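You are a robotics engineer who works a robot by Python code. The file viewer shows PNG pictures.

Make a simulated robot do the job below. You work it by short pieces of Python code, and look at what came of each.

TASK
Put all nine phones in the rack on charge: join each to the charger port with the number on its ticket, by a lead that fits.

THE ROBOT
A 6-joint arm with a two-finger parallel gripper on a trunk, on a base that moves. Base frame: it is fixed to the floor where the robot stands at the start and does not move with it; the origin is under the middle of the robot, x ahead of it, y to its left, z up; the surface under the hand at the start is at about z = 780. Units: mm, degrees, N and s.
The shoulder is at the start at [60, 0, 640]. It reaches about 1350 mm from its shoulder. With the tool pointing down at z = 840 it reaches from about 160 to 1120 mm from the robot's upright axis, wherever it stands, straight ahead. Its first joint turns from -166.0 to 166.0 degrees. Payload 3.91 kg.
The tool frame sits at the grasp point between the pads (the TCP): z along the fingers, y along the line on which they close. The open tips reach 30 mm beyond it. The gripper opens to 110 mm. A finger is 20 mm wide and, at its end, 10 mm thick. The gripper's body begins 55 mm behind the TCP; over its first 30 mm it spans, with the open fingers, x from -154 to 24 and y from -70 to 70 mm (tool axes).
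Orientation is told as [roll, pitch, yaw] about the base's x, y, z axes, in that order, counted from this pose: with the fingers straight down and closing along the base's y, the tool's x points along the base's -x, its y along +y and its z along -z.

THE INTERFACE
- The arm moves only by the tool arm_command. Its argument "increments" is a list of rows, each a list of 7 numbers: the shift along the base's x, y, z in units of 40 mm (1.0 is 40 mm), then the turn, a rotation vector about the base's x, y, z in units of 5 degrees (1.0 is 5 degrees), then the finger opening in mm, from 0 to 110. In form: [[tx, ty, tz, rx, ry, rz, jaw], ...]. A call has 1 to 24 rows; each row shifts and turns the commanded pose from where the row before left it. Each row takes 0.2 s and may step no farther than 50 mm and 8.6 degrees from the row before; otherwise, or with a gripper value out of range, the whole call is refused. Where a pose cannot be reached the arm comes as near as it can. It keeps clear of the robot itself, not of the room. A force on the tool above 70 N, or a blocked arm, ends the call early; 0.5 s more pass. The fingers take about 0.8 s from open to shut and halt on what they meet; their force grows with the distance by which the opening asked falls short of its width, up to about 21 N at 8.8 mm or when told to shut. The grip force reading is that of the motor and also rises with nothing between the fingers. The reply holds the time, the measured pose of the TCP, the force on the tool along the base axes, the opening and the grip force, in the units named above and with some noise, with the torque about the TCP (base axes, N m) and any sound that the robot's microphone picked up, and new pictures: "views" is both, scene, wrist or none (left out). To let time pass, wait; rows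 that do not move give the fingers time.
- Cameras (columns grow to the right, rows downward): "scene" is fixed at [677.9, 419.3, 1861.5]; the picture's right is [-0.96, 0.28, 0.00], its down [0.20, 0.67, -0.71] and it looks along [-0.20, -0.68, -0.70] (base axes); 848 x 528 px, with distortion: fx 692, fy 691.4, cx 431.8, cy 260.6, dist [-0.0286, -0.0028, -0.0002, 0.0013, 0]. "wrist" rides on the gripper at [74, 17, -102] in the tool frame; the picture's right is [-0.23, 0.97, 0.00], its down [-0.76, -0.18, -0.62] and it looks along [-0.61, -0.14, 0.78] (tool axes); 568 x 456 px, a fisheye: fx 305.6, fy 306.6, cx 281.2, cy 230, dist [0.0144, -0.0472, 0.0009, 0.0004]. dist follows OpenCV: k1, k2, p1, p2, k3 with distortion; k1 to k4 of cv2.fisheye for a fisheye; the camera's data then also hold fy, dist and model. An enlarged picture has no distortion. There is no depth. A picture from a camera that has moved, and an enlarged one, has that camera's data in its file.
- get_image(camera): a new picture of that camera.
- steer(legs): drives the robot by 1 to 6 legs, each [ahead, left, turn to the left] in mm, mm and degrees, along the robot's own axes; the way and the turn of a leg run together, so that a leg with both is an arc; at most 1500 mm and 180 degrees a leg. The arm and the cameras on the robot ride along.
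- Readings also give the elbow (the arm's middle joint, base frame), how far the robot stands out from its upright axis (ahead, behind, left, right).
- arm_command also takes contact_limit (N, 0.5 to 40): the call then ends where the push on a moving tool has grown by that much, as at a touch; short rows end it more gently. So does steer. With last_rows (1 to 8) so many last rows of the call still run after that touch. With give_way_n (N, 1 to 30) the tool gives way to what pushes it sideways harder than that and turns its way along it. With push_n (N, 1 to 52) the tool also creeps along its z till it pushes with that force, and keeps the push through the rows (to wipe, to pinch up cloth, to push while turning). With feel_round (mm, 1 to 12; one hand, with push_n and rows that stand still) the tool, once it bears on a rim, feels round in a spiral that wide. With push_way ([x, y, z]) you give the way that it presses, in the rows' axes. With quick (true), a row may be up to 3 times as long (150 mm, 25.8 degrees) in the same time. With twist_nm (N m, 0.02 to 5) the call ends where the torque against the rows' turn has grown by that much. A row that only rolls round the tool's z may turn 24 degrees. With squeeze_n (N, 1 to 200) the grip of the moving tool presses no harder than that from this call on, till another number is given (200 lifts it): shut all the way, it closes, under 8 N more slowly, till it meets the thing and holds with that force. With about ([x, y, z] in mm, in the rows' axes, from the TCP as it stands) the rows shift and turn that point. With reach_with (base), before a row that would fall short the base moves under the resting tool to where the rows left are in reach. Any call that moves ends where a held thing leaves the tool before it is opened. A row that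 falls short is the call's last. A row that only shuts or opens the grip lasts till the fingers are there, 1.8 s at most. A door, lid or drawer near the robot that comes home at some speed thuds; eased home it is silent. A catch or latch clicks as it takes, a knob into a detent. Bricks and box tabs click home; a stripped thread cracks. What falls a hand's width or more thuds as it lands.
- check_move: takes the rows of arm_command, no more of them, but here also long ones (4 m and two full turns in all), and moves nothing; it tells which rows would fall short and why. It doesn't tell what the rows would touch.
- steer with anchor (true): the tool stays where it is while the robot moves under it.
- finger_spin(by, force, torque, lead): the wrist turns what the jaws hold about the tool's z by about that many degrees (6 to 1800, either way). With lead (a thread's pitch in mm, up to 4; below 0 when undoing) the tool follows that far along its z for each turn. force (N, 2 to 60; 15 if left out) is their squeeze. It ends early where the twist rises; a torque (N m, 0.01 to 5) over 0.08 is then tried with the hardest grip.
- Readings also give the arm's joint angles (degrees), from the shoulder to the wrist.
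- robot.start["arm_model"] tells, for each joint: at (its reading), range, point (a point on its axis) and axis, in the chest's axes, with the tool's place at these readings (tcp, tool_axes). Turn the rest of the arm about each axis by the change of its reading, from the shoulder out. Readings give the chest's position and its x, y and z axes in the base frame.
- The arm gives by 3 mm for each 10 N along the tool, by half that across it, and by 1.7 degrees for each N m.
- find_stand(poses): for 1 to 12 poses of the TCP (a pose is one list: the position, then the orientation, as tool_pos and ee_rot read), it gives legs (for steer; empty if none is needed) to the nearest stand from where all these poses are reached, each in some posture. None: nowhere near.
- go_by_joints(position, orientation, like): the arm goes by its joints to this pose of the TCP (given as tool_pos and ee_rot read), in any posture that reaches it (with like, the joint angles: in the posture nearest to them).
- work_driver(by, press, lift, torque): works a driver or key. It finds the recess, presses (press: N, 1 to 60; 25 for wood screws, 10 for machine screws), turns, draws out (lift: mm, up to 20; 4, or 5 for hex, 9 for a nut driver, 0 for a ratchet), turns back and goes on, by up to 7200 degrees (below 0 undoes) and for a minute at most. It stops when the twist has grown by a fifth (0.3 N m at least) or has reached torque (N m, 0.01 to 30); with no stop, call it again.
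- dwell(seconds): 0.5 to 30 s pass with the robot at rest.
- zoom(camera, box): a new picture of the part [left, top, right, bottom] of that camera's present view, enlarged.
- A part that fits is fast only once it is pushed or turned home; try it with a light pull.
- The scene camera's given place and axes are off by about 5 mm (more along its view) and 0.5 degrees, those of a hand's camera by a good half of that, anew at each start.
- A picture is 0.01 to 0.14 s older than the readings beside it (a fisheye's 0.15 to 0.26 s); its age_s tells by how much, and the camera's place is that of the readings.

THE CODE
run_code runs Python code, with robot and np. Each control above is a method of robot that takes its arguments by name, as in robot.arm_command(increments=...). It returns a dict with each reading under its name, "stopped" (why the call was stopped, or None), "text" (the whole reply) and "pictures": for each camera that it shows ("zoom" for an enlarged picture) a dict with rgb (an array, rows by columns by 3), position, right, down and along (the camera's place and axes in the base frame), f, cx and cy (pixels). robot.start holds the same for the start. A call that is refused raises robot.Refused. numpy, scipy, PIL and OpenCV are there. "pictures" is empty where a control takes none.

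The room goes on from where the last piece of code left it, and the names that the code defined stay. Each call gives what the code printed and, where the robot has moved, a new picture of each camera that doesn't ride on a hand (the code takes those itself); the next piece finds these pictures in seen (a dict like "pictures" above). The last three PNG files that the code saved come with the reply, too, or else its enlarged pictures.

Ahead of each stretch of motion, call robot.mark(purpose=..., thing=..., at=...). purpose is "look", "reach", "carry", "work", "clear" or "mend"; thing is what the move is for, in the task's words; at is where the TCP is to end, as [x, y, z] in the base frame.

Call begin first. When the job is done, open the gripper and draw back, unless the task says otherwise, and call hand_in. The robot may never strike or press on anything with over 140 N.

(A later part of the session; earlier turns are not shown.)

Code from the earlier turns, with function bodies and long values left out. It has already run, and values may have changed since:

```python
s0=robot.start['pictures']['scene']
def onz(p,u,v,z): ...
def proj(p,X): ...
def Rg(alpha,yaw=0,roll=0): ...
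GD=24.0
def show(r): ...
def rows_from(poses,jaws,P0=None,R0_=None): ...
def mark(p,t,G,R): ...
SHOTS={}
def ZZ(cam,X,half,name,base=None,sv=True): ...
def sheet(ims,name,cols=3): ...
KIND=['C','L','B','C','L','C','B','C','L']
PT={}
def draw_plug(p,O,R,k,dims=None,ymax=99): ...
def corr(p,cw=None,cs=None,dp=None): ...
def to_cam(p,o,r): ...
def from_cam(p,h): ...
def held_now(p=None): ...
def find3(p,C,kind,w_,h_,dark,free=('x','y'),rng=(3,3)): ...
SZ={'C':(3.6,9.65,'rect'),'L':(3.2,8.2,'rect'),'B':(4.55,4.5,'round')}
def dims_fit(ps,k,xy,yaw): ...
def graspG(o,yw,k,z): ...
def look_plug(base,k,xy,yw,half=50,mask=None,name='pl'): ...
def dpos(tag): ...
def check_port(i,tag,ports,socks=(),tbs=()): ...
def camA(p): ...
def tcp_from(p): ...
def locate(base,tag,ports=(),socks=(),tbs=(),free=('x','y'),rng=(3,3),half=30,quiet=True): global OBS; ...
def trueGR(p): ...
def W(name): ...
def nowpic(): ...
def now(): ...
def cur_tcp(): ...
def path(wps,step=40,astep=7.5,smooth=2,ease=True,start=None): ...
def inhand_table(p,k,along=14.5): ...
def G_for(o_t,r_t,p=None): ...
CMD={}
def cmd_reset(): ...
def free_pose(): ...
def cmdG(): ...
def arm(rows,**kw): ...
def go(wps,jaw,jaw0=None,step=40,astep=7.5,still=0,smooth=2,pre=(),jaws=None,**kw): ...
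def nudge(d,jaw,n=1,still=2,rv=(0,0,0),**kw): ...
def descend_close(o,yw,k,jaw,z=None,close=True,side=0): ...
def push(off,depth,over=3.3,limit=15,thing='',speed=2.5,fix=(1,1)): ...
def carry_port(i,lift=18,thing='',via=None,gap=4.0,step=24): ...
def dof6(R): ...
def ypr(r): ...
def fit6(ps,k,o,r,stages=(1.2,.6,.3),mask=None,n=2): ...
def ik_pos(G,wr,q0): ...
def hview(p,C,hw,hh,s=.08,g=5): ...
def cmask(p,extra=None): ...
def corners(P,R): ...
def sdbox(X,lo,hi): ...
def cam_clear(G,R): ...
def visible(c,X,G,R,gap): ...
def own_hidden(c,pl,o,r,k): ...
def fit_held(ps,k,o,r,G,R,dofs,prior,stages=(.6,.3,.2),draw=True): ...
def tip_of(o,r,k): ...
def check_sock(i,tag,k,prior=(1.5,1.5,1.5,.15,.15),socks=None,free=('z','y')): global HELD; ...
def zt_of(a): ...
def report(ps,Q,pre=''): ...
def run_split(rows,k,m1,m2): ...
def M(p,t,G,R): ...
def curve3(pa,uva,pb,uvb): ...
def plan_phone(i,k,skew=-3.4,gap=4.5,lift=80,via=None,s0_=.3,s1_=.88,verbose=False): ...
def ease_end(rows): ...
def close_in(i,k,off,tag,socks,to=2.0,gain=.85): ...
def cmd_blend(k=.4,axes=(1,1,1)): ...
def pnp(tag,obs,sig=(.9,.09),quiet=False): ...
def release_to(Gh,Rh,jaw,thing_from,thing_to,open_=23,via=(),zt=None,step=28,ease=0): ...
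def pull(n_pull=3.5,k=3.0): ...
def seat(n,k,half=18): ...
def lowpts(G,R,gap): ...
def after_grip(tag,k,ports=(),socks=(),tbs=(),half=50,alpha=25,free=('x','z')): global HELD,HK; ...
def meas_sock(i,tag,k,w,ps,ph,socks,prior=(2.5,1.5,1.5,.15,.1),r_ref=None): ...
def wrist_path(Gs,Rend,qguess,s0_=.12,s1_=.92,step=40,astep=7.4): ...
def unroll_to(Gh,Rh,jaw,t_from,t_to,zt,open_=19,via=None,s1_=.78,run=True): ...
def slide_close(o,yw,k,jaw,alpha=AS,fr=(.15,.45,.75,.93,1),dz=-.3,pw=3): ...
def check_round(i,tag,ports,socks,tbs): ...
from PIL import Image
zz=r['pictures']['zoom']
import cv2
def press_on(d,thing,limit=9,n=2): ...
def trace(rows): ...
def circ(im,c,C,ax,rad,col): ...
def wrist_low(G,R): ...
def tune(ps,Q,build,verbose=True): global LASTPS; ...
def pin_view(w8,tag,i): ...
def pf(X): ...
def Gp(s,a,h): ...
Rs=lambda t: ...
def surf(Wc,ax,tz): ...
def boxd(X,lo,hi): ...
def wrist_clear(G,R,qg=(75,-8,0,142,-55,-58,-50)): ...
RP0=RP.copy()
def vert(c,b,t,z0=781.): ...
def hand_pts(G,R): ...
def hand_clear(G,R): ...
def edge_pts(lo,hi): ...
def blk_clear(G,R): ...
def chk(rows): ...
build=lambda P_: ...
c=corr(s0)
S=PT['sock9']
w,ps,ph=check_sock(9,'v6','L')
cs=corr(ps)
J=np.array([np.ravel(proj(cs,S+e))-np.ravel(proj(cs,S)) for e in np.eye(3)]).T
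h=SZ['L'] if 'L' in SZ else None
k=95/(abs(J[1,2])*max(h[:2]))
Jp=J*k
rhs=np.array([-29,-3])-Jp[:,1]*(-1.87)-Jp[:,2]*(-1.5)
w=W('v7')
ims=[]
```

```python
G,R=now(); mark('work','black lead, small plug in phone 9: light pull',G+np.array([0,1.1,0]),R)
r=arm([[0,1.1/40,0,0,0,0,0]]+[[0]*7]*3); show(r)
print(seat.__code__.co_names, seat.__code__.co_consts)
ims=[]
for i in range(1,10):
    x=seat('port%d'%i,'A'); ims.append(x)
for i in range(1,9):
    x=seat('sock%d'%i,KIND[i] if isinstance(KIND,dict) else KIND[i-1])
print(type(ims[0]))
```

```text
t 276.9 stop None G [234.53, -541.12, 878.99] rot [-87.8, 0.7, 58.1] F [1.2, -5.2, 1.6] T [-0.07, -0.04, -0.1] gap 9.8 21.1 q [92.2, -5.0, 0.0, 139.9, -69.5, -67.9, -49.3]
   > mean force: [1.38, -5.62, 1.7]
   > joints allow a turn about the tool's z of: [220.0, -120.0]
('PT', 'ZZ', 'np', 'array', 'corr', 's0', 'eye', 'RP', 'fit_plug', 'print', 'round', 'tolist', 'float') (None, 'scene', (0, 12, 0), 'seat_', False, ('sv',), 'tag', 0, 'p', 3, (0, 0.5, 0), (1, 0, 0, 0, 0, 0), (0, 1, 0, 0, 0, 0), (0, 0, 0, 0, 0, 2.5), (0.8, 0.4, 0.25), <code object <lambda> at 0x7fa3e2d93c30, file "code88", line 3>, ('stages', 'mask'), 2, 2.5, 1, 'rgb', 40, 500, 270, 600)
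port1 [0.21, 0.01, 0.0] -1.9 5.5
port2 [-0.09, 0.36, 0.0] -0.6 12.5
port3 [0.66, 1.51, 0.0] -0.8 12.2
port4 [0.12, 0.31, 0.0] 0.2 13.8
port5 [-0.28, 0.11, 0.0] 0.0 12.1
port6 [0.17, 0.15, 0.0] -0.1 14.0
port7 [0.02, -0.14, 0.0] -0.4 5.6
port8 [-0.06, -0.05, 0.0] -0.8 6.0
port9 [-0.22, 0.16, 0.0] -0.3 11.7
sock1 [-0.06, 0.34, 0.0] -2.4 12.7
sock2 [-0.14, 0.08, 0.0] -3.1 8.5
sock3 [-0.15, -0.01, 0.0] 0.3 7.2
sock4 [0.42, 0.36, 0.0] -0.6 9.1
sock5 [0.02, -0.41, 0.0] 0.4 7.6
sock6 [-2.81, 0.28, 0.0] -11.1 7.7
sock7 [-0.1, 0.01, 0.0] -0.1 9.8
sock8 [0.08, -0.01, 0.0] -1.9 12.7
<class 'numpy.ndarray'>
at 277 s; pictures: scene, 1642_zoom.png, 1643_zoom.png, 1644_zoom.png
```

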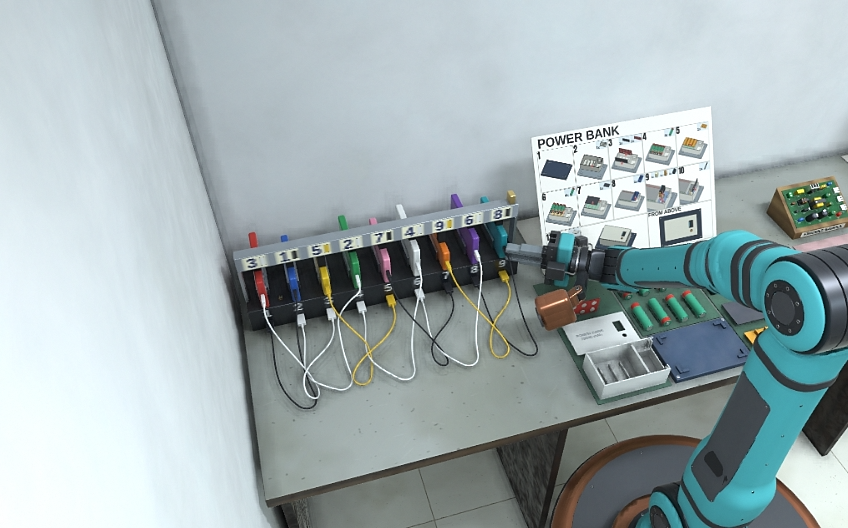

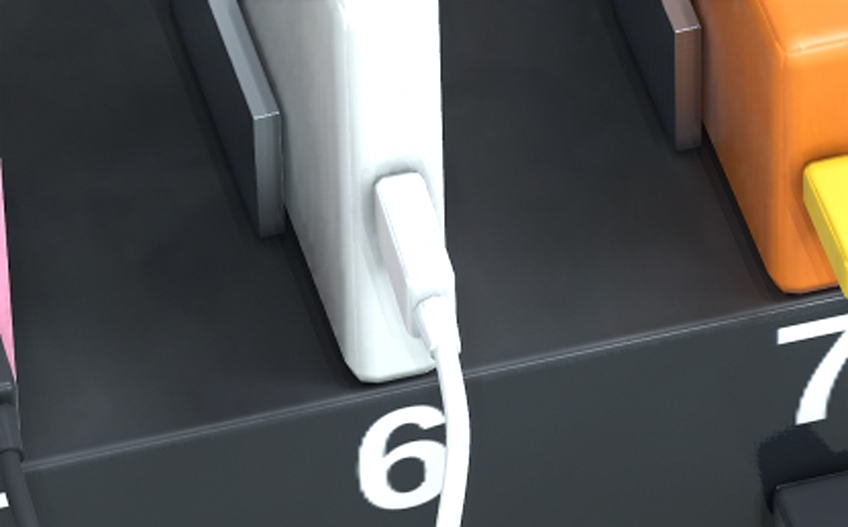

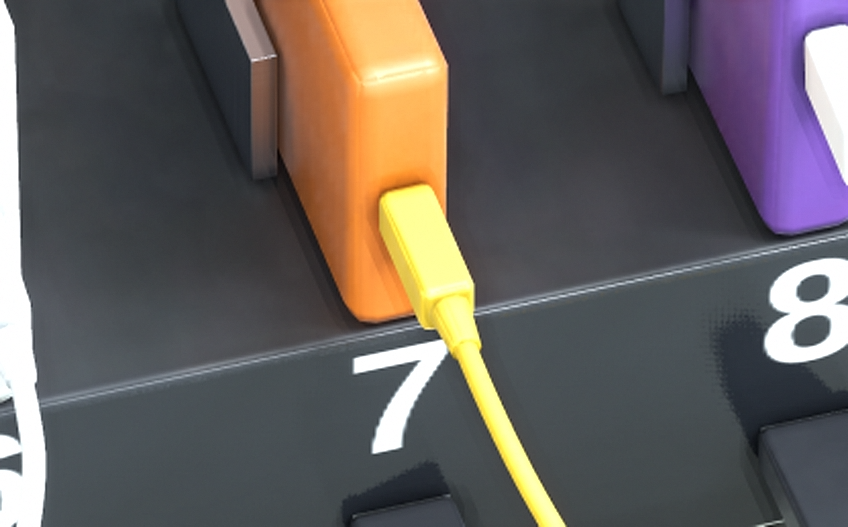

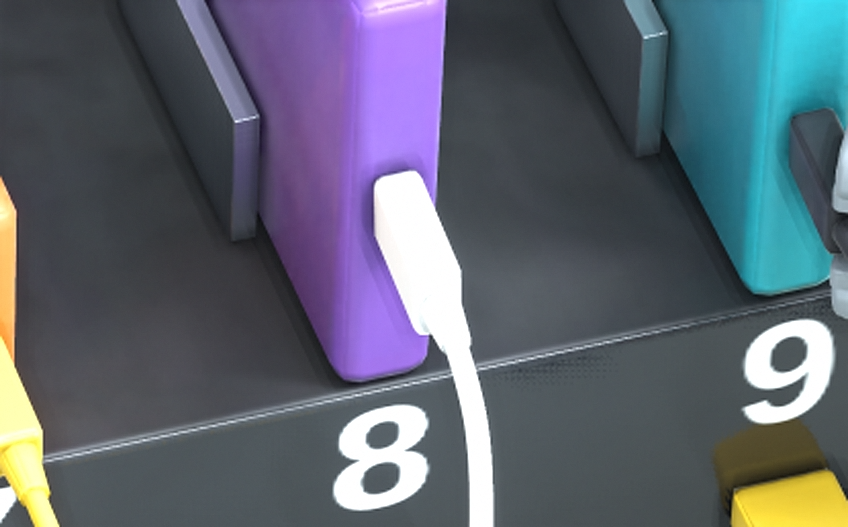

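```python
print([k for k in SHOTS if k.startswith('k7') or k.startswith('k8')])
zz['tag']='k7'
pk=SHOTS['k8z']; pk['tag']='k8b'
p3=ZZ('scene',PT['port3']+np.array([0,12,0.]),14,'p3',corr(s0),sv=False); p3['tag']='p3'
p2=ZZ('scene',PT['port4']+np.array([0,12,0.]),14,'p4_',corr(s0),sv=False); p2['tag']='p4_'
print(PT['port2'],PT['port3'],PT['port4'])
a=draw_plug(zz,PT['port3'],np.eye(3),'A'); zz2=dict(zz); zz2['rgb']=a; a=draw_plug(zz2,PT['port4'],np.eye(3),'A')
a=cv2.resize(a[120:400,100:440],None,fx=3,fy=3,interpolation=cv2.INTER_CUBIC)
Image.fromarray(a).save('a.png')
sheet([draw_plug(p3,PT['port3'],np.eye(3),'A'),draw_plug(p2,PT['port4'],np.eye(3),'A')],'b.png',2)
sheet([draw_plug(pk,PT['port3'],np.eye(3),'A')],'c.png',1)
```

```text
['k7', 'k7_port6', 'k7_port7', 'k7_sock3', 'k7_sock5', 'k7_sock6', 'k7_tb1', 'k7_tb2', 'k7_tb6', 'k7_tb9', 'k7h', 'k8', 'k8_port6', 'k8_port7', 'k8_sock3', 'k8_sock5', 'k8_sock6', 'k8_tb1', 'k8_tb2', 'k8_tb6', 'k8_h', 'k8_s', 'k8b', 'k8b_sock3', 'k8b_tb6', 'k8z']
[ 678.05 -552.53  797.84] [ 615.97 -552.41  797.84] [ 553.9  -552.3   797.84]
at 277 s; pictures: a.png, b.png, c.png
```

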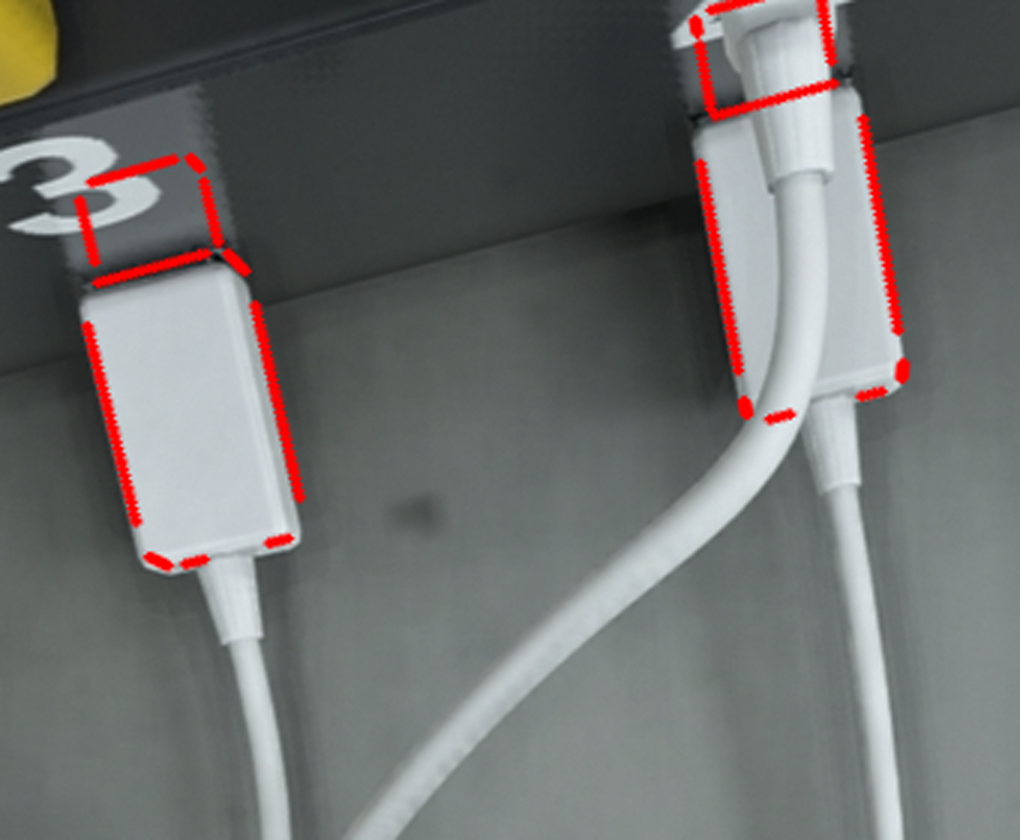

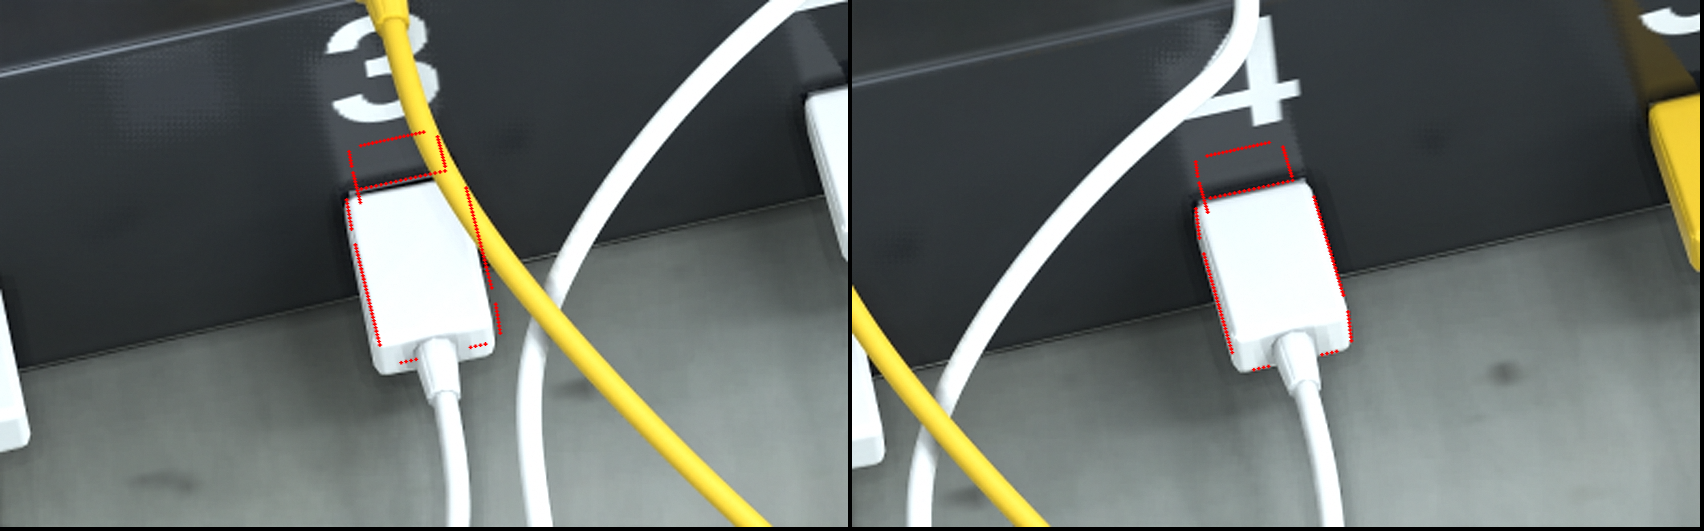

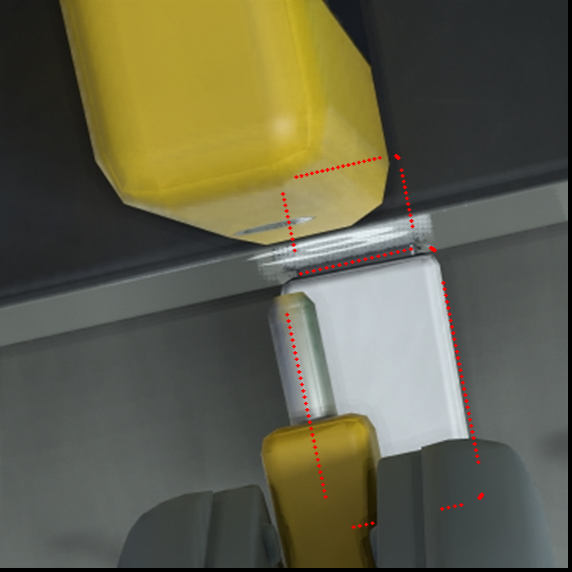

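```python
RP=RP0
Rh=Rg(25,0,0); o3=PT['port3']+np.array([0.4,0.75,-0.3])
G3=o3+np.array([0.3,15.3,5.8]); Gh=G3-97*Rh[:,2]; print(G3,Gh)
G,R=cmdG(),CMD['R']
b=G-27*R[:,2]+np.array([0,0,2.])
Gs=[G,G-14*R[:,2],b,b+np.array([2,8,35.]),np.array([260,-495,945.]),np.array([420,-480,950.]),np.array([580,-484,930.]),Gh+np.array([0,4,14.]),Gh]
ps_,Q_=wrist_path(Gs,Rh,np.array([37.5,11.6,0,97,-23.5,57.5,-117]),s0_=0.12,s1_=0.82,step=36)
js=[19]*4+[22]*(len(ps_)-4)
build=lambda P_: rows_from(P_,js,*free_pose())
rows=tune(ps_,Q_,build); print(len(rows)); chk(rows)
c=corr(p3)
for uv in [(397,25),(405,70),(425,130),(455,190),(500,260),(560,330),(640,420),(740,510)]: print(uv,[np.round(onz(c,uv[0],uv[1],zz_),0).tolist() for zz_ in (862,855,845,835)])
```

```text
[ 616.67 -536.36  803.34] [ 616.67 -495.36  891.25]
tilt ok [-0.25, 0.0, 0.25, 0.5, 0.75, 1.0]
19
[ 225. -523.  883.] (26.2, 836.1) hand [25.2, 38.3, 51.3] blk [30.0, 38.4, 50.1] cam [163.0, 136.6, 34.8] 824.0 [ 94.  -7.   0. 141. -70. -68. -49.]
[ 227. -509.  910.] (47.9, 860.1) hand [31.6, 55.7, 50.9] blk [49.7, 55.6, 50.5] cam [165.1, 146.9, 63.2] 844.0 [ 93. -11.   0. 141. -69. -66. -50.]
[ 245. -502.  930.] (69.5, 884.8) hand [48.1, 71.8, 56.9] blk [68.9, 68.8, 56.8] cam [154.9, 152.2, 92.3] 852.0 [ 89. -15.   0. 141. -66. -59. -54.]
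[ 269. -496.  941.] (90.9, 904.8) hand [62.4, 89.8, 70.2] blk [89.5, 85.7, 69.0] cam [143.8, 156.5, 116.2] 855.0 [ 84. -18.   0. 141. -63. -49. -59.]
[ 296. -492.  946.] (105.3, 922.3) hand [77.3, 108.8, 91.0] blk [111.6, 106.8, 91.0] cam [136.6, 163.5, 136.1] 856.0 [ 77. -19.   0. 140. -59. -38. -65.]
[ 322. -489.  947.] (123.7, 935.9) hand [97.3, 126.2, 114.2] blk [134.7, 130.2, 112.8] cam [134.7, 173.7, 152.3] 855.0 [ 71. -20.   0. 139. -55. -27. -70.]
[ 347. -487.  948.] (147.2, 946.9) hand [121.4, 148.0, 138.3] blk [157.5, 154.7, 133.1] cam [140.9, 189.5, 166.6] 858.0 [ 65. -20.   0. 137. -51. -16. -76.]
[ 370. -485.  949.] (172.9, 958.8) hand [147.2, 172.3, 161.9] blk [179.9, 178.2, 157.9] cam [153.5, 206.8, 178.6] 863.0 [ 59. -20.   0. 134. -45.  -6. -84.]
[ 394. -483.  950.] (202.9, 972.4) hand [176.8, 200.2, 188.1] blk [202.6, 203.9, 184.3] cam [164.1, 223.4, 188.5] 872.0 [ 54. -18.   0. 131. -45.   5. -85.]
[ 415. -482.  949.] (229.3, 983.7) hand [200.9, 223.3, 209.8] blk [220.6, 225.5, 207.5] cam [171.8, 235.0, 193.3] 882.0 [ 50. -16.   0. 127. -40.  15. -92.]
[ 435. -481.  948.] (255.7, 994.2) hand [223.4, 244.9, 231.1] blk [236.2, 245.6, 230.9] cam [180.2, 243.6, 194.8] 892.0 [ 47. -14.   0. 123. -37.  23. -97.]
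[ 455. -481.  946.] (282.1, 1003.8) hand [246.3, 264.7, 252.6] blk [249.4, 263.5, 252.1] cam [190.9, 249.4, 205.1] 904.0 [  45.  -11.    0.  119.  -34.   31. -101.]
[ 476. -481.  943.] (308.7, 1012.0) hand [270.0, 285.6, 273.3] blk [266.2, 279.0, 272.6] cam [185.6, 252.5, 240.0] 916.0 [  43.   -8.    0.  115.  -31.   39. -105.]
[ 497. -482.  940.] (336.6, 1019.4) hand [295.3, 308.8, 296.0] blk [283.8, 293.7, 292.0] cam [183.6, 253.3, 276.6] 924.0 [  41.   -5.    0.  111.  -28.   47. -109.]
[ 522. -483.  937.] (366.8, 1025.3) hand [323.4, 335.4, 322.4] blk [305.7, 321.3, 317.6] cam [184.3, 251.8, 316.3] 934.0 [  39.   -1.    0.  106.  -26.   54. -113.]
[ 553. -484.  933.] (399.0, 1027.4) hand [354.6, 365.2, 352.6] blk [336.2, 351.2, 350.5] cam [176.6, 246.9, 359.5] 940.0 [  38.    3.    0.  101.  -23.   60. -116.]
[ 585. -486.  923.] (420.6, 1017.8) hand [378.0, 386.5, 375.8] blk [353.7, 372.7, 372.6] cam [164.0, 236.3, 392.9] 931.0 [  37.    6.    0.   99.  -23.   60. -116.]
[ 609. -492.  901.] (434.6, 997.9) hand [393.8, 400.7, 392.7] blk [374.6, 387.6, 387.7] cam [142.3, 214.2, 420.7] 912.0 [  36.    9.    0.   98.  -23.   60. -116.]
[ 617. -495.  891.] (439.1, 988.4) hand [398.9, 405.3, 398.4] blk [381.6, 392.0, 392.5] cam [133.0, 203.8, 430.4] 904.0 [  36.   10.    0.   97.  -23.   60. -116.]
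(397, 25) [[615.0, -523.0, 862.0], [615.0, -529.0, 855.0], [614.0, -539.0, 845.0], [614.0, -548.0, 835.0]]
(405, 70) [[616.0, -515.0, 862.0], [615.0, -521.0, 855.0], [615.0, -531.0, 845.0], [614.0, -540.0, 835.0]]
(425, 130) [[615.0, -504.0, 862.0], [615.0, -510.0, 855.0], [614.0, -520.0, 845.0], [614.0, -529.0, 835.0]]
(455, 190) [[613.0, -493.0, 862.0], [613.0, -499.0, 855.0], [612.0, -508.0, 845.0], [612.0, -518.0, 835.0]]
(500, 260) [[610.0, -480.0, 862.0], [610.0, -486.0, 855.0], [609.0, -495.0, 845.0], [608.0, -504.0, 835.0]]
(560, 330) [[605.0, -466.0, 862.0], [605.0, -472.0, 855.0], [604.0, -481.0, 845.0], [603.0, -490.0, 835.0]]
(640, 420) [[599.0, -449.0, 862.0], [598.0, -455.0, 855.0], [597.0, -464.0, 845.0], [596.0, -473.0, 835.0]]
(740, 510) [[590.0, -431.0, 862.0], [589.0, -437.0, 855.0], [588.0, -446.0, 845.0], [587.0, -455.0, 835.0]]
at 277 s; pictures: scene
```

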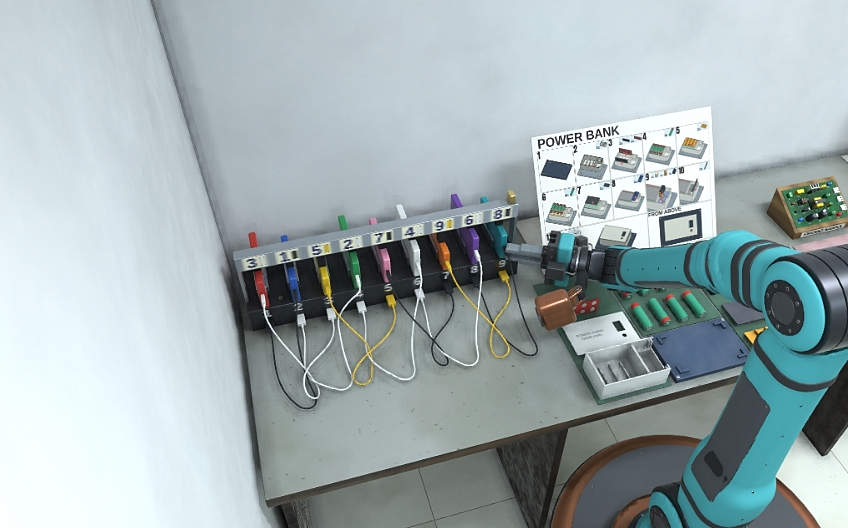

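```python
G,R=cmdG(),CMD['R'].copy()
g0=G+np.array([0,-1.6,0]); b1=g0-11*R[:,2]; b2=g0-24*R[:,2]+np.array([0,0,2.])
pre=[(g0-GD*R[:,2],R),(b1-GD*R[:,2],R),(b2-GD*R[:,2],R)]
Gs=[b2,b2+np.array([-2,6,32.]),np.array([255,-497,945.]),np.array([420,-480,950.]),np.array([580,-484,930.]),Gh+np.array([0,4,14.]),Gh]
_cmd=dict(P=CMD['P'].copy(),R=CMD['R'].copy())
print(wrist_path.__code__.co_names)
ps_,Q_=wrist_path(Gs,Rh,np.array([37.5,11.6,0,97,-23.5,57.5,-117]),s0_=0.10,s1_=0.82,step=36)
build=lambda P_: rows_from(pre+list(P_),[20]*3+[22 if i>6 else 20 for i in range(len(P_))] if False else [22]*(3+len(P_)),*free_pose())
rows=tune(ps_,Q_,build); print(len(rows)); chk(rows[:7])
print(np.round(np.array(rows[:5])*[40,40,40,5,5,5,1],1))
```

```text
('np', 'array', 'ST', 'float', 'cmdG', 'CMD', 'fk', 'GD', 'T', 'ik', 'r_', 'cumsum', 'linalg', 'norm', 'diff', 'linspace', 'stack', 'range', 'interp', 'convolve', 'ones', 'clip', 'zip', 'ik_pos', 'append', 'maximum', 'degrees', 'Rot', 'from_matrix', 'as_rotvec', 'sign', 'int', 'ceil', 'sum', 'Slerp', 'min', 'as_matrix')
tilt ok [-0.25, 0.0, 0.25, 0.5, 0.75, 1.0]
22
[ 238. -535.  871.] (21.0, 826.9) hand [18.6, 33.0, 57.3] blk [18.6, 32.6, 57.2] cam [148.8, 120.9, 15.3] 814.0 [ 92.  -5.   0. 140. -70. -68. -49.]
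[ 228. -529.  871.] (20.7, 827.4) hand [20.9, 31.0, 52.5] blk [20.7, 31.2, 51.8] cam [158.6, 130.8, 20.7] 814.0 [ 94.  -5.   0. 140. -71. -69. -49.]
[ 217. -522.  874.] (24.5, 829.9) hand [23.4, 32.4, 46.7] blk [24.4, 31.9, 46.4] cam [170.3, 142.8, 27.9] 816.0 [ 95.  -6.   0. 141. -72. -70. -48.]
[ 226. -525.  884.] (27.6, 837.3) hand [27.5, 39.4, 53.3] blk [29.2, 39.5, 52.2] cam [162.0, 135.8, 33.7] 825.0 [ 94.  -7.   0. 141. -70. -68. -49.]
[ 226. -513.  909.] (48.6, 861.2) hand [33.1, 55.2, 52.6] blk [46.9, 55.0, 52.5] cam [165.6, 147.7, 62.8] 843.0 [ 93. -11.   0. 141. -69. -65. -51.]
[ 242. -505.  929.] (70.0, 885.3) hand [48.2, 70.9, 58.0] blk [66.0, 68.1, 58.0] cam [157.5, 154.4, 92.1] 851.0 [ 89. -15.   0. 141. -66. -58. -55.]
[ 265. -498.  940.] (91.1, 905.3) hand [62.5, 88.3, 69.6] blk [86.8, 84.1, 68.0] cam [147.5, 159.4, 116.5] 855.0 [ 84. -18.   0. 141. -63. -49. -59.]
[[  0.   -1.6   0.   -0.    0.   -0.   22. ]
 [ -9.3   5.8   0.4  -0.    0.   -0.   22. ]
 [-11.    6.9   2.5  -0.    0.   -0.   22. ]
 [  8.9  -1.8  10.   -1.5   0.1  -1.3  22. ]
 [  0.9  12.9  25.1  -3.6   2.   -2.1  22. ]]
at 277 s; pictures: scene
```

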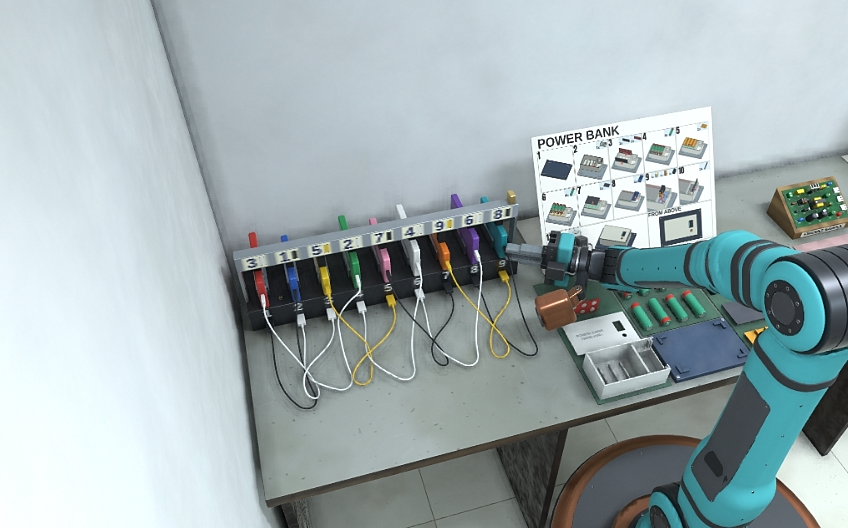

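```python
ps2=list(ps_)
for i_,Gn in ((0,np.array([215,-519,890.])),(1,np.array([222,-511,912.]))):
    ps2[i_]=(Gn-GD*ps2[i_][1][:,2],ps2[i_][1])
pre2=[pre[0],pre[0],pre[1],pre[2]]
build=lambda P_: rows_from(pre2+list(P_),[22]*(4+len(P_)),*free_pose())
rows=tune(ps2,Q_,build); print(len(rows))
tr=trace(rows)
print([np.round(G).tolist() for G,R in tr[:8]])
hc=min(min(hand_clear(G,R).values()) for G,R in tr); print(hc)
assert hc>15
mark('clear','black lead, small plug in phone 9',tr[3][0],tr[3][1])
r=arm(rows[:4]); 
mark('mend','white lead, big plug in port 3: press it fully home',Gh,Rh)
rest=rows[4:]
print(robot.check_move(increments=rest)['text'][:80])
r=arm(rest+[[0,0,0,0,0,0,22]]*3); show(r)
w=W('x1')
locate(w,'x1',(),(),('tb1','tb2','tb3','tb6','tb7','tb8','tb9','tb10'),free=('x','y'))
print(now()[0],cmdG())
p=ZZ('wrist',PT['port3']+np.array([0,20,20.]),60,'x1z',corr(w)); p['tag']='x1'
```

```text
tilt ok [-0.25, 0.0, 0.25, 0.5, 0.75, 1.0]
23
[[238.0, -535.0, 871.0], [238.0, -535.0, 871.0], [228.0, -529.0, 871.0], [217.0, -522.0, 874.0], [215.0, -519.0, 890.0], [222.0, -511.0, 912.0], [242.0, -505.0, 929.0], [265.0, -498.0, 940.0]]
18.6
every row is in reach
t 282.9 stop None G [625.07, -500.2, 896.91] rot [0.1, 24.9, 89.8] F [0.3, 0.1, 0.5] T [0.01, 0.02, 0.02] gap 21.6 0.1 q [35.7, 9.6, 0.0, 97.2, -23.3, 60.1, -116.1]
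   > mean force: [-0.09, -0.03, 0.08]
   > joints allow a turn about the tool's z of: [280.0, -50.0]
pnp [-0.61, -0.09, 0.26, -0.0, 0.02, -0.04] sd [0.43, 0.4, 0.66] res {'tb2': 0.4, 'tb3': 0.4, 'tb6': 0.6}
[ 616.7  -495.17  890.9 ] [ 616.67 -495.36  891.25]
at 283 s; pictures: scene, x1.png, x1z.png
```

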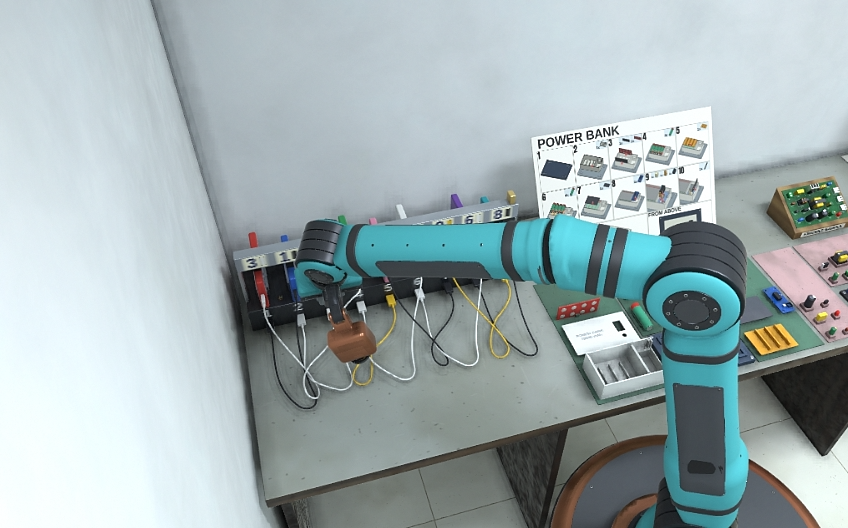

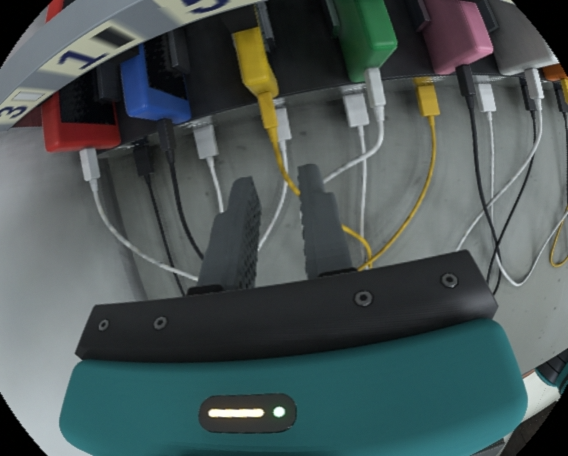

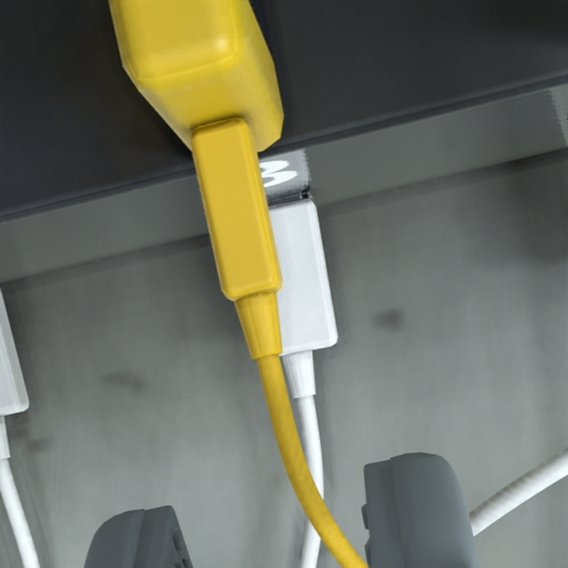

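```python
mark('mend','white lead, big plug in port 3: press it fully home',G3,Rh)
G0=cmdG()
Gs=[G0+(G3-G0)*f for f in (0.1,0.28,0.48,0.68,0.84,0.95,1)]
rows=rows_from([(G-GD*Rh[:,2],Rh) for G in Gs],[22]*7,*free_pose())
r=arm(rows+[[0,0,0,0,0,0,22]]*2); show(r)
w=W('x2')
locate(w,'x2',(),(),('tb1','tb2','tb3','tb6','tb7','tb8','tb9','tb10'),free=('x','y'))
print(now()[0],cmdG(),G3)
p=ZZ('wrist',PT['port3']+np.array([0,12,0.]),45,'x2z',corr(w)); p['tag']='x2'
```

```text
t 284.8 stop None G [623.77, -541.1, 809.01] rot [0.1, 24.9, 89.8] F [-0.1, -0.5, 0.4] T [-0.02, 0.01, -0.01] gap 21.6 0.0 q [38.3, 14.2, 0.0, 100.7, -25.0, 51.7, -114.8]
   > mean force: [0.14, -0.1, -0.19]
   > joints allow a turn about the tool's z of: [280.0, -50.0]
pnp [-0.1, -0.14, -0.64, -0.01, 0.01, -0.03] sd [0.36, 0.31, 0.33] res {'tb1': 0.3, 'tb6': 0.4}
[ 616.7  -535.63  802.71] [ 616.67 -536.36  803.34] [ 616.67 -536.36  803.34]
at 285 s; pictures: scene, x2.png, x2z.png
```

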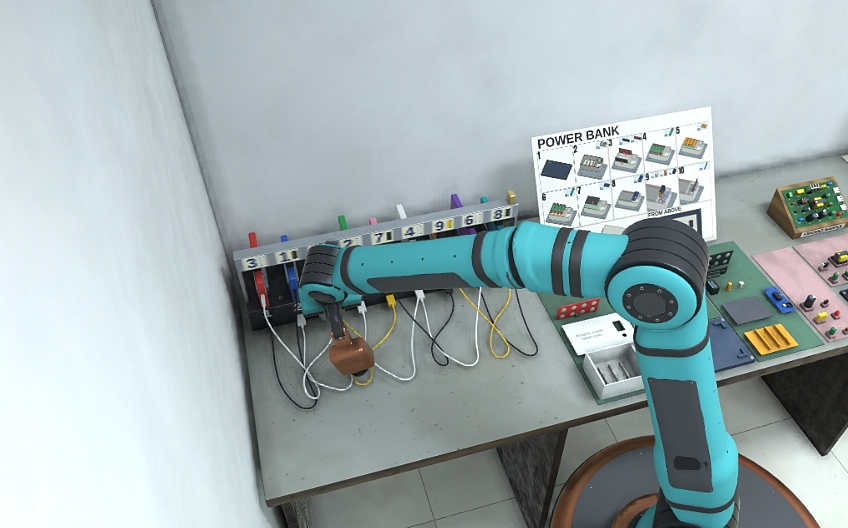

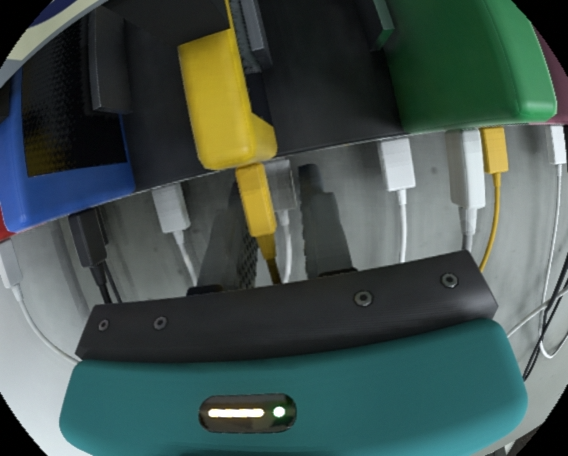

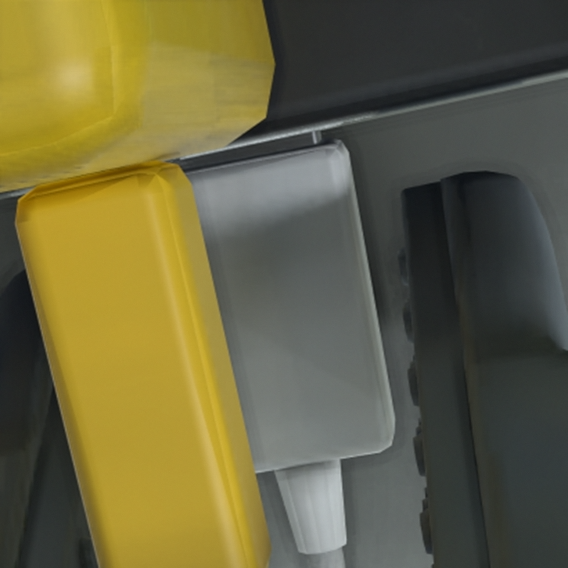

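```python
mark('mend','white lead, big plug in port 3: press it fully home',G3+np.array([0,-1,0]),Rh)
r=arm([[0,0,0,0,0,0,0],[0]*7]); show(r)
r=arm([[-0.2/40,-1.5/40,0.3/40,0,0,0,0],[0,-1.4/40,0,0,0,0,0],[0,-1.1/40,0,0,0,0,0]]+[[0]*7]*3,contact_limit=18); show(r)
w=W('x3')
p=ZZ('wrist',PT['port3']+np.array([0,12,0.]),45,'x3z',corr(w))
```

```text
t 285.6 stop None G [623.83, -540.96, 808.95] rot [0.2, 25.1, 89.8] F [-0.3, -1.8, 1.2] T [-0.11, 0.0, 0.02] gap 15.2 21.0 q [38.2, 14.2, 0.0, 100.7, -25.2, 51.7, -114.7]
   > mean force: [-0.48, -0.73, 0.98]
   > joints allow a turn about the tool's z of: [280.0, -50.0]
t 287.0 stop None G [625.08, -540.79, 808.79] rot [0.4, 24.2, 89.9] F [-2.9, 14.4, 2.5] T [0.3, 0.09, -0.08] gap 15.2 21.2 q [38.5, 14.5, 0.0, 100.2, -24.1, 52.4, -115.6]
   > mean force: [-2.76, 13.42, 3.01]
   > joints allow a turn about the tool's z of: [280.0, -50.0]
at 287 s; pictures: scene, x3.png, x3z.png
```

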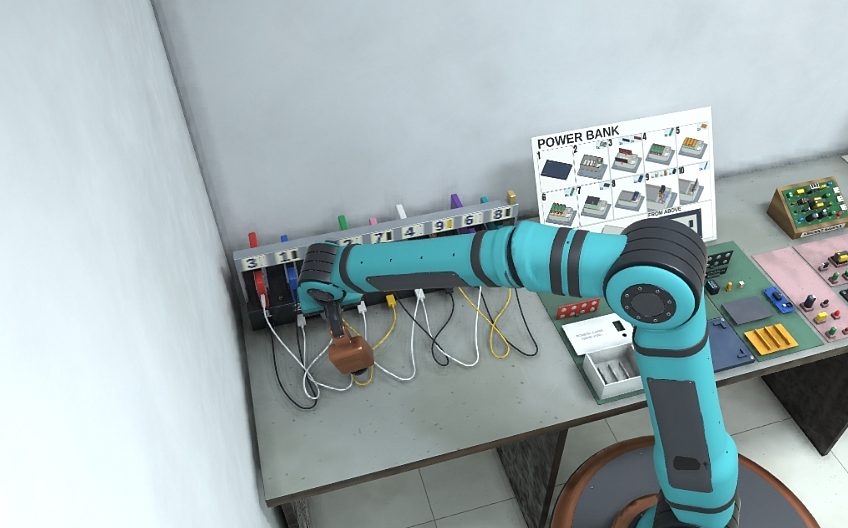

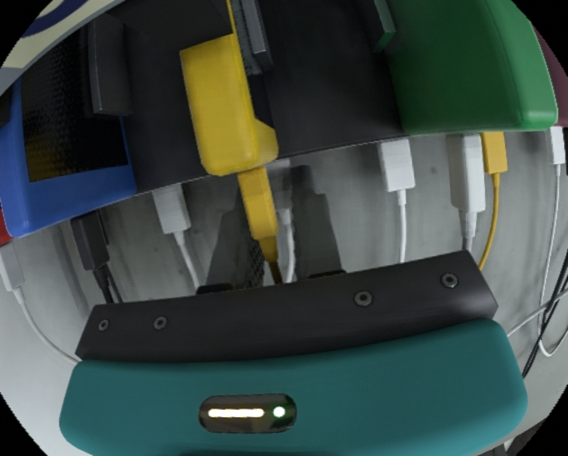

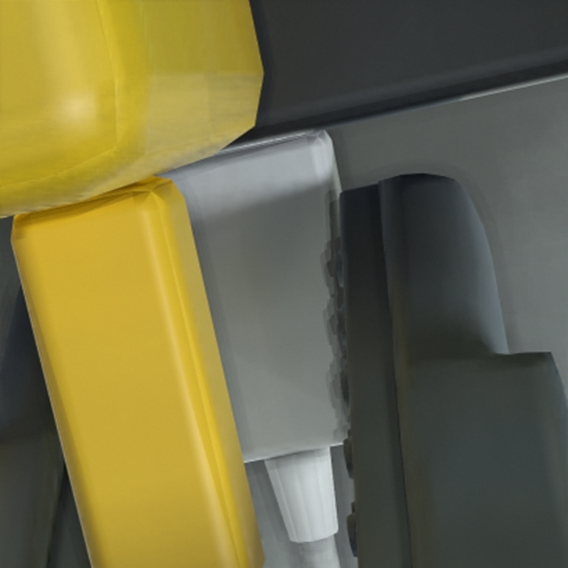

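```python
mark('work','white lead, big plug in port 3: light pull',G3,Rh)
r=arm([[0,2.2/40,0,0,0,0,0],[0,2.1/40,-0.3/40,0,0,0,0]]+[[0]*7]*3); show(r)
w=W('x4')
p=ZZ('wrist',PT['port3']+np.array([0,12,0.]),45,'x4z',corr(w))
```

```text
t 288.1 stop None G [625.19, -540.64, 808.51] rot [0.3, 25.0, 89.8] F [-3.6, 0.0, 3.8] T [-0.1, 0.09, -0.12] gap 15.2 21.3 q [38.2, 14.3, 0.0, 100.6, -25.3, 52.0, -114.5]
   > mean force: [-3.02, 1.23, 4.62]
   > joints allow a turn about the tool's z of: [280.0, -50.0]
at 288 s; pictures: scene, x4.png, x4z.png
```

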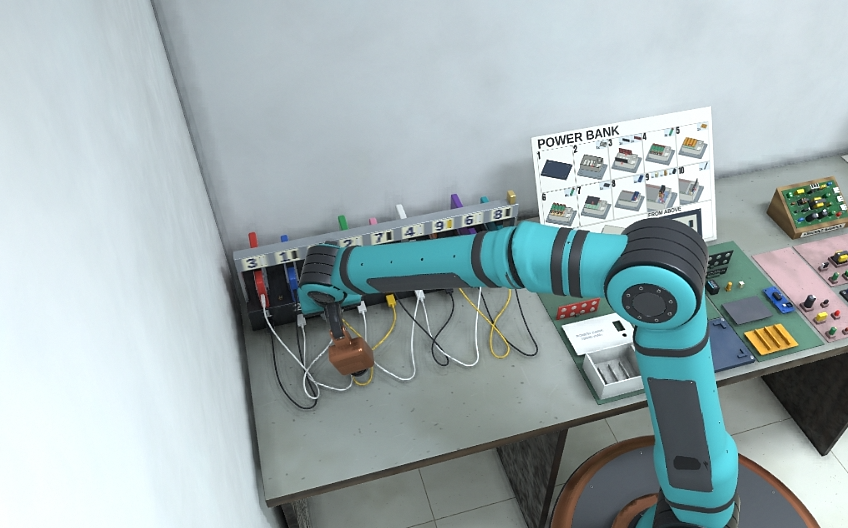

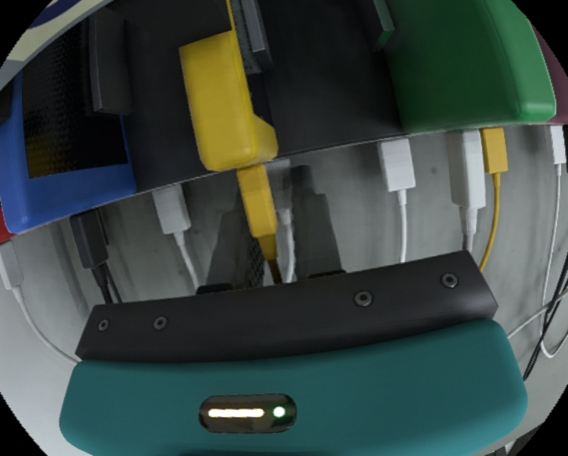

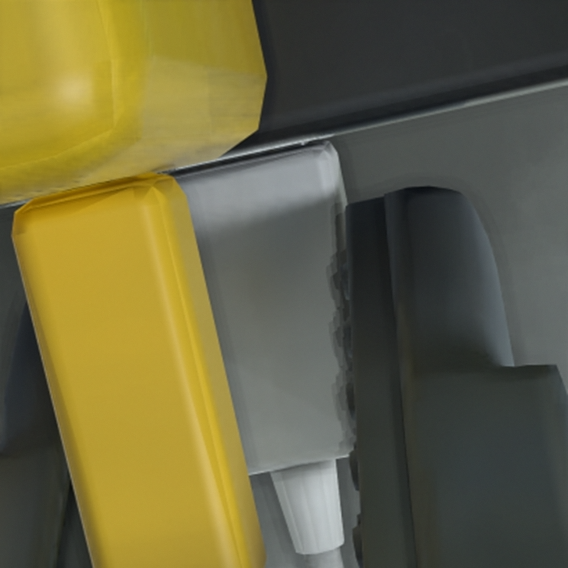

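```python
G0=cmdG(); z_=Rh[:,2]
Gs=[G0,G0,G0-12*z_,G0-34*z_,G0-62*z_,G0-92*z_,G0-125*z_]
Ge=np.array([590,-360,1010.])
Gs+=[Gs[-1]+(Ge-Gs[-1])*f for f in (0.22,0.45,0.68,0.86,0.96,1)]
js=[22]*7+[35,50,65,80,80,80]
rows=rows_from([(G-GD*Rh[:,2],Rh) for G in Gs],js,*free_pose())
print(robot.check_move(increments=rows)['text'][:60])
mark('clear','white lead, big plug in port 3',Ge,Rh)
r=arm(rows+[[0,0,0,0,0,0,80]]*2); show(r)
for i in range(1,10): x=seat('port%d'%i,'A')
for i in range(1,10): x=seat('sock%d'%i,KIND[i] if isinstance(KIND,dict) else KIND[i-1])
a=ZZ('scene',np.array([620,-470,830.]),120,'fa',corr(s0),sv=False)
b=ZZ('scene',np.array([370,-480,830.]),120,'fb',corr(s0),sv=False)
Image.fromarray(cv2.resize(a['rgb'],None,fx=1.6,fy=1.6,interpolation=cv2.INTER_CUBIC)).save('fa.png')
Image.fromarray(cv2.resize(b['rgb'],None,fx=1.6,fy=1.6,interpolation=cv2.INTER_CUBIC)).save('fb.png')
w=W('x5')
```

```text
every row is in reach
t 292.4 stop None G [599.87, -364.72, 1014.41] rot [0.1, 25.3, 89.8] F [0.4, -0.8, 0.2] T [-0.03, 0.0, -0.02] gap 80.1 0.1 q [26.4, -0.5, 0.0, 96.8, -23.5, 73.4, -111.5]
   > mean force: [0.12, -0.12, 0.2]
   > joints allow a turn about the tool's z of: [280.0, -60.0]
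port1 [0.13, -0.02, 0.0] -1.9 5.5
port2 [-0.1, 0.36, 0.0] -0.7 12.5
port3 [0.94, 0.9, 0.0] 1.7 9.1
port4 [0.13, 2.34, 0.0] 0.4 2.9
port5 [-0.29, 0.11, 0.0] -0.0 11.5
port6 [0.16, 0.16, 0.0] -0.1 13.9
port7 [0.1, 0.08, 0.0] -0.2 5.3
port8 [-1.0, 0.41, 0.0] -3.7 3.1
port9 [-37.22, 13.54, 0.0] 68.6 4.9
sock1 [-0.12, 0.4, 0.0] -2.6 11.3
sock2 [0.29, 0.03, 0.0] -1.7 7.7
sock3 [-0.17, 1.42, 0.0] -6.4 1.6
sock4 [0.6, 0.67, 0.0] 4.5 3.1
sock5 [4.12, 1.25, 0.0] -5.8 1.8
sock6 [-2.18, -0.37, 0.0] 47.3 2.4
sock7 [-5.97, 5.83, 0.0] 18.8 2.4
sock8 [23.33, 47.3, 0.0] 61.8 3.9
sock9 [2.11, 5.48, 0.0] 6.0 1.3
at 292 s; pictures: scene, fa.png, fb.png, x5.png
```

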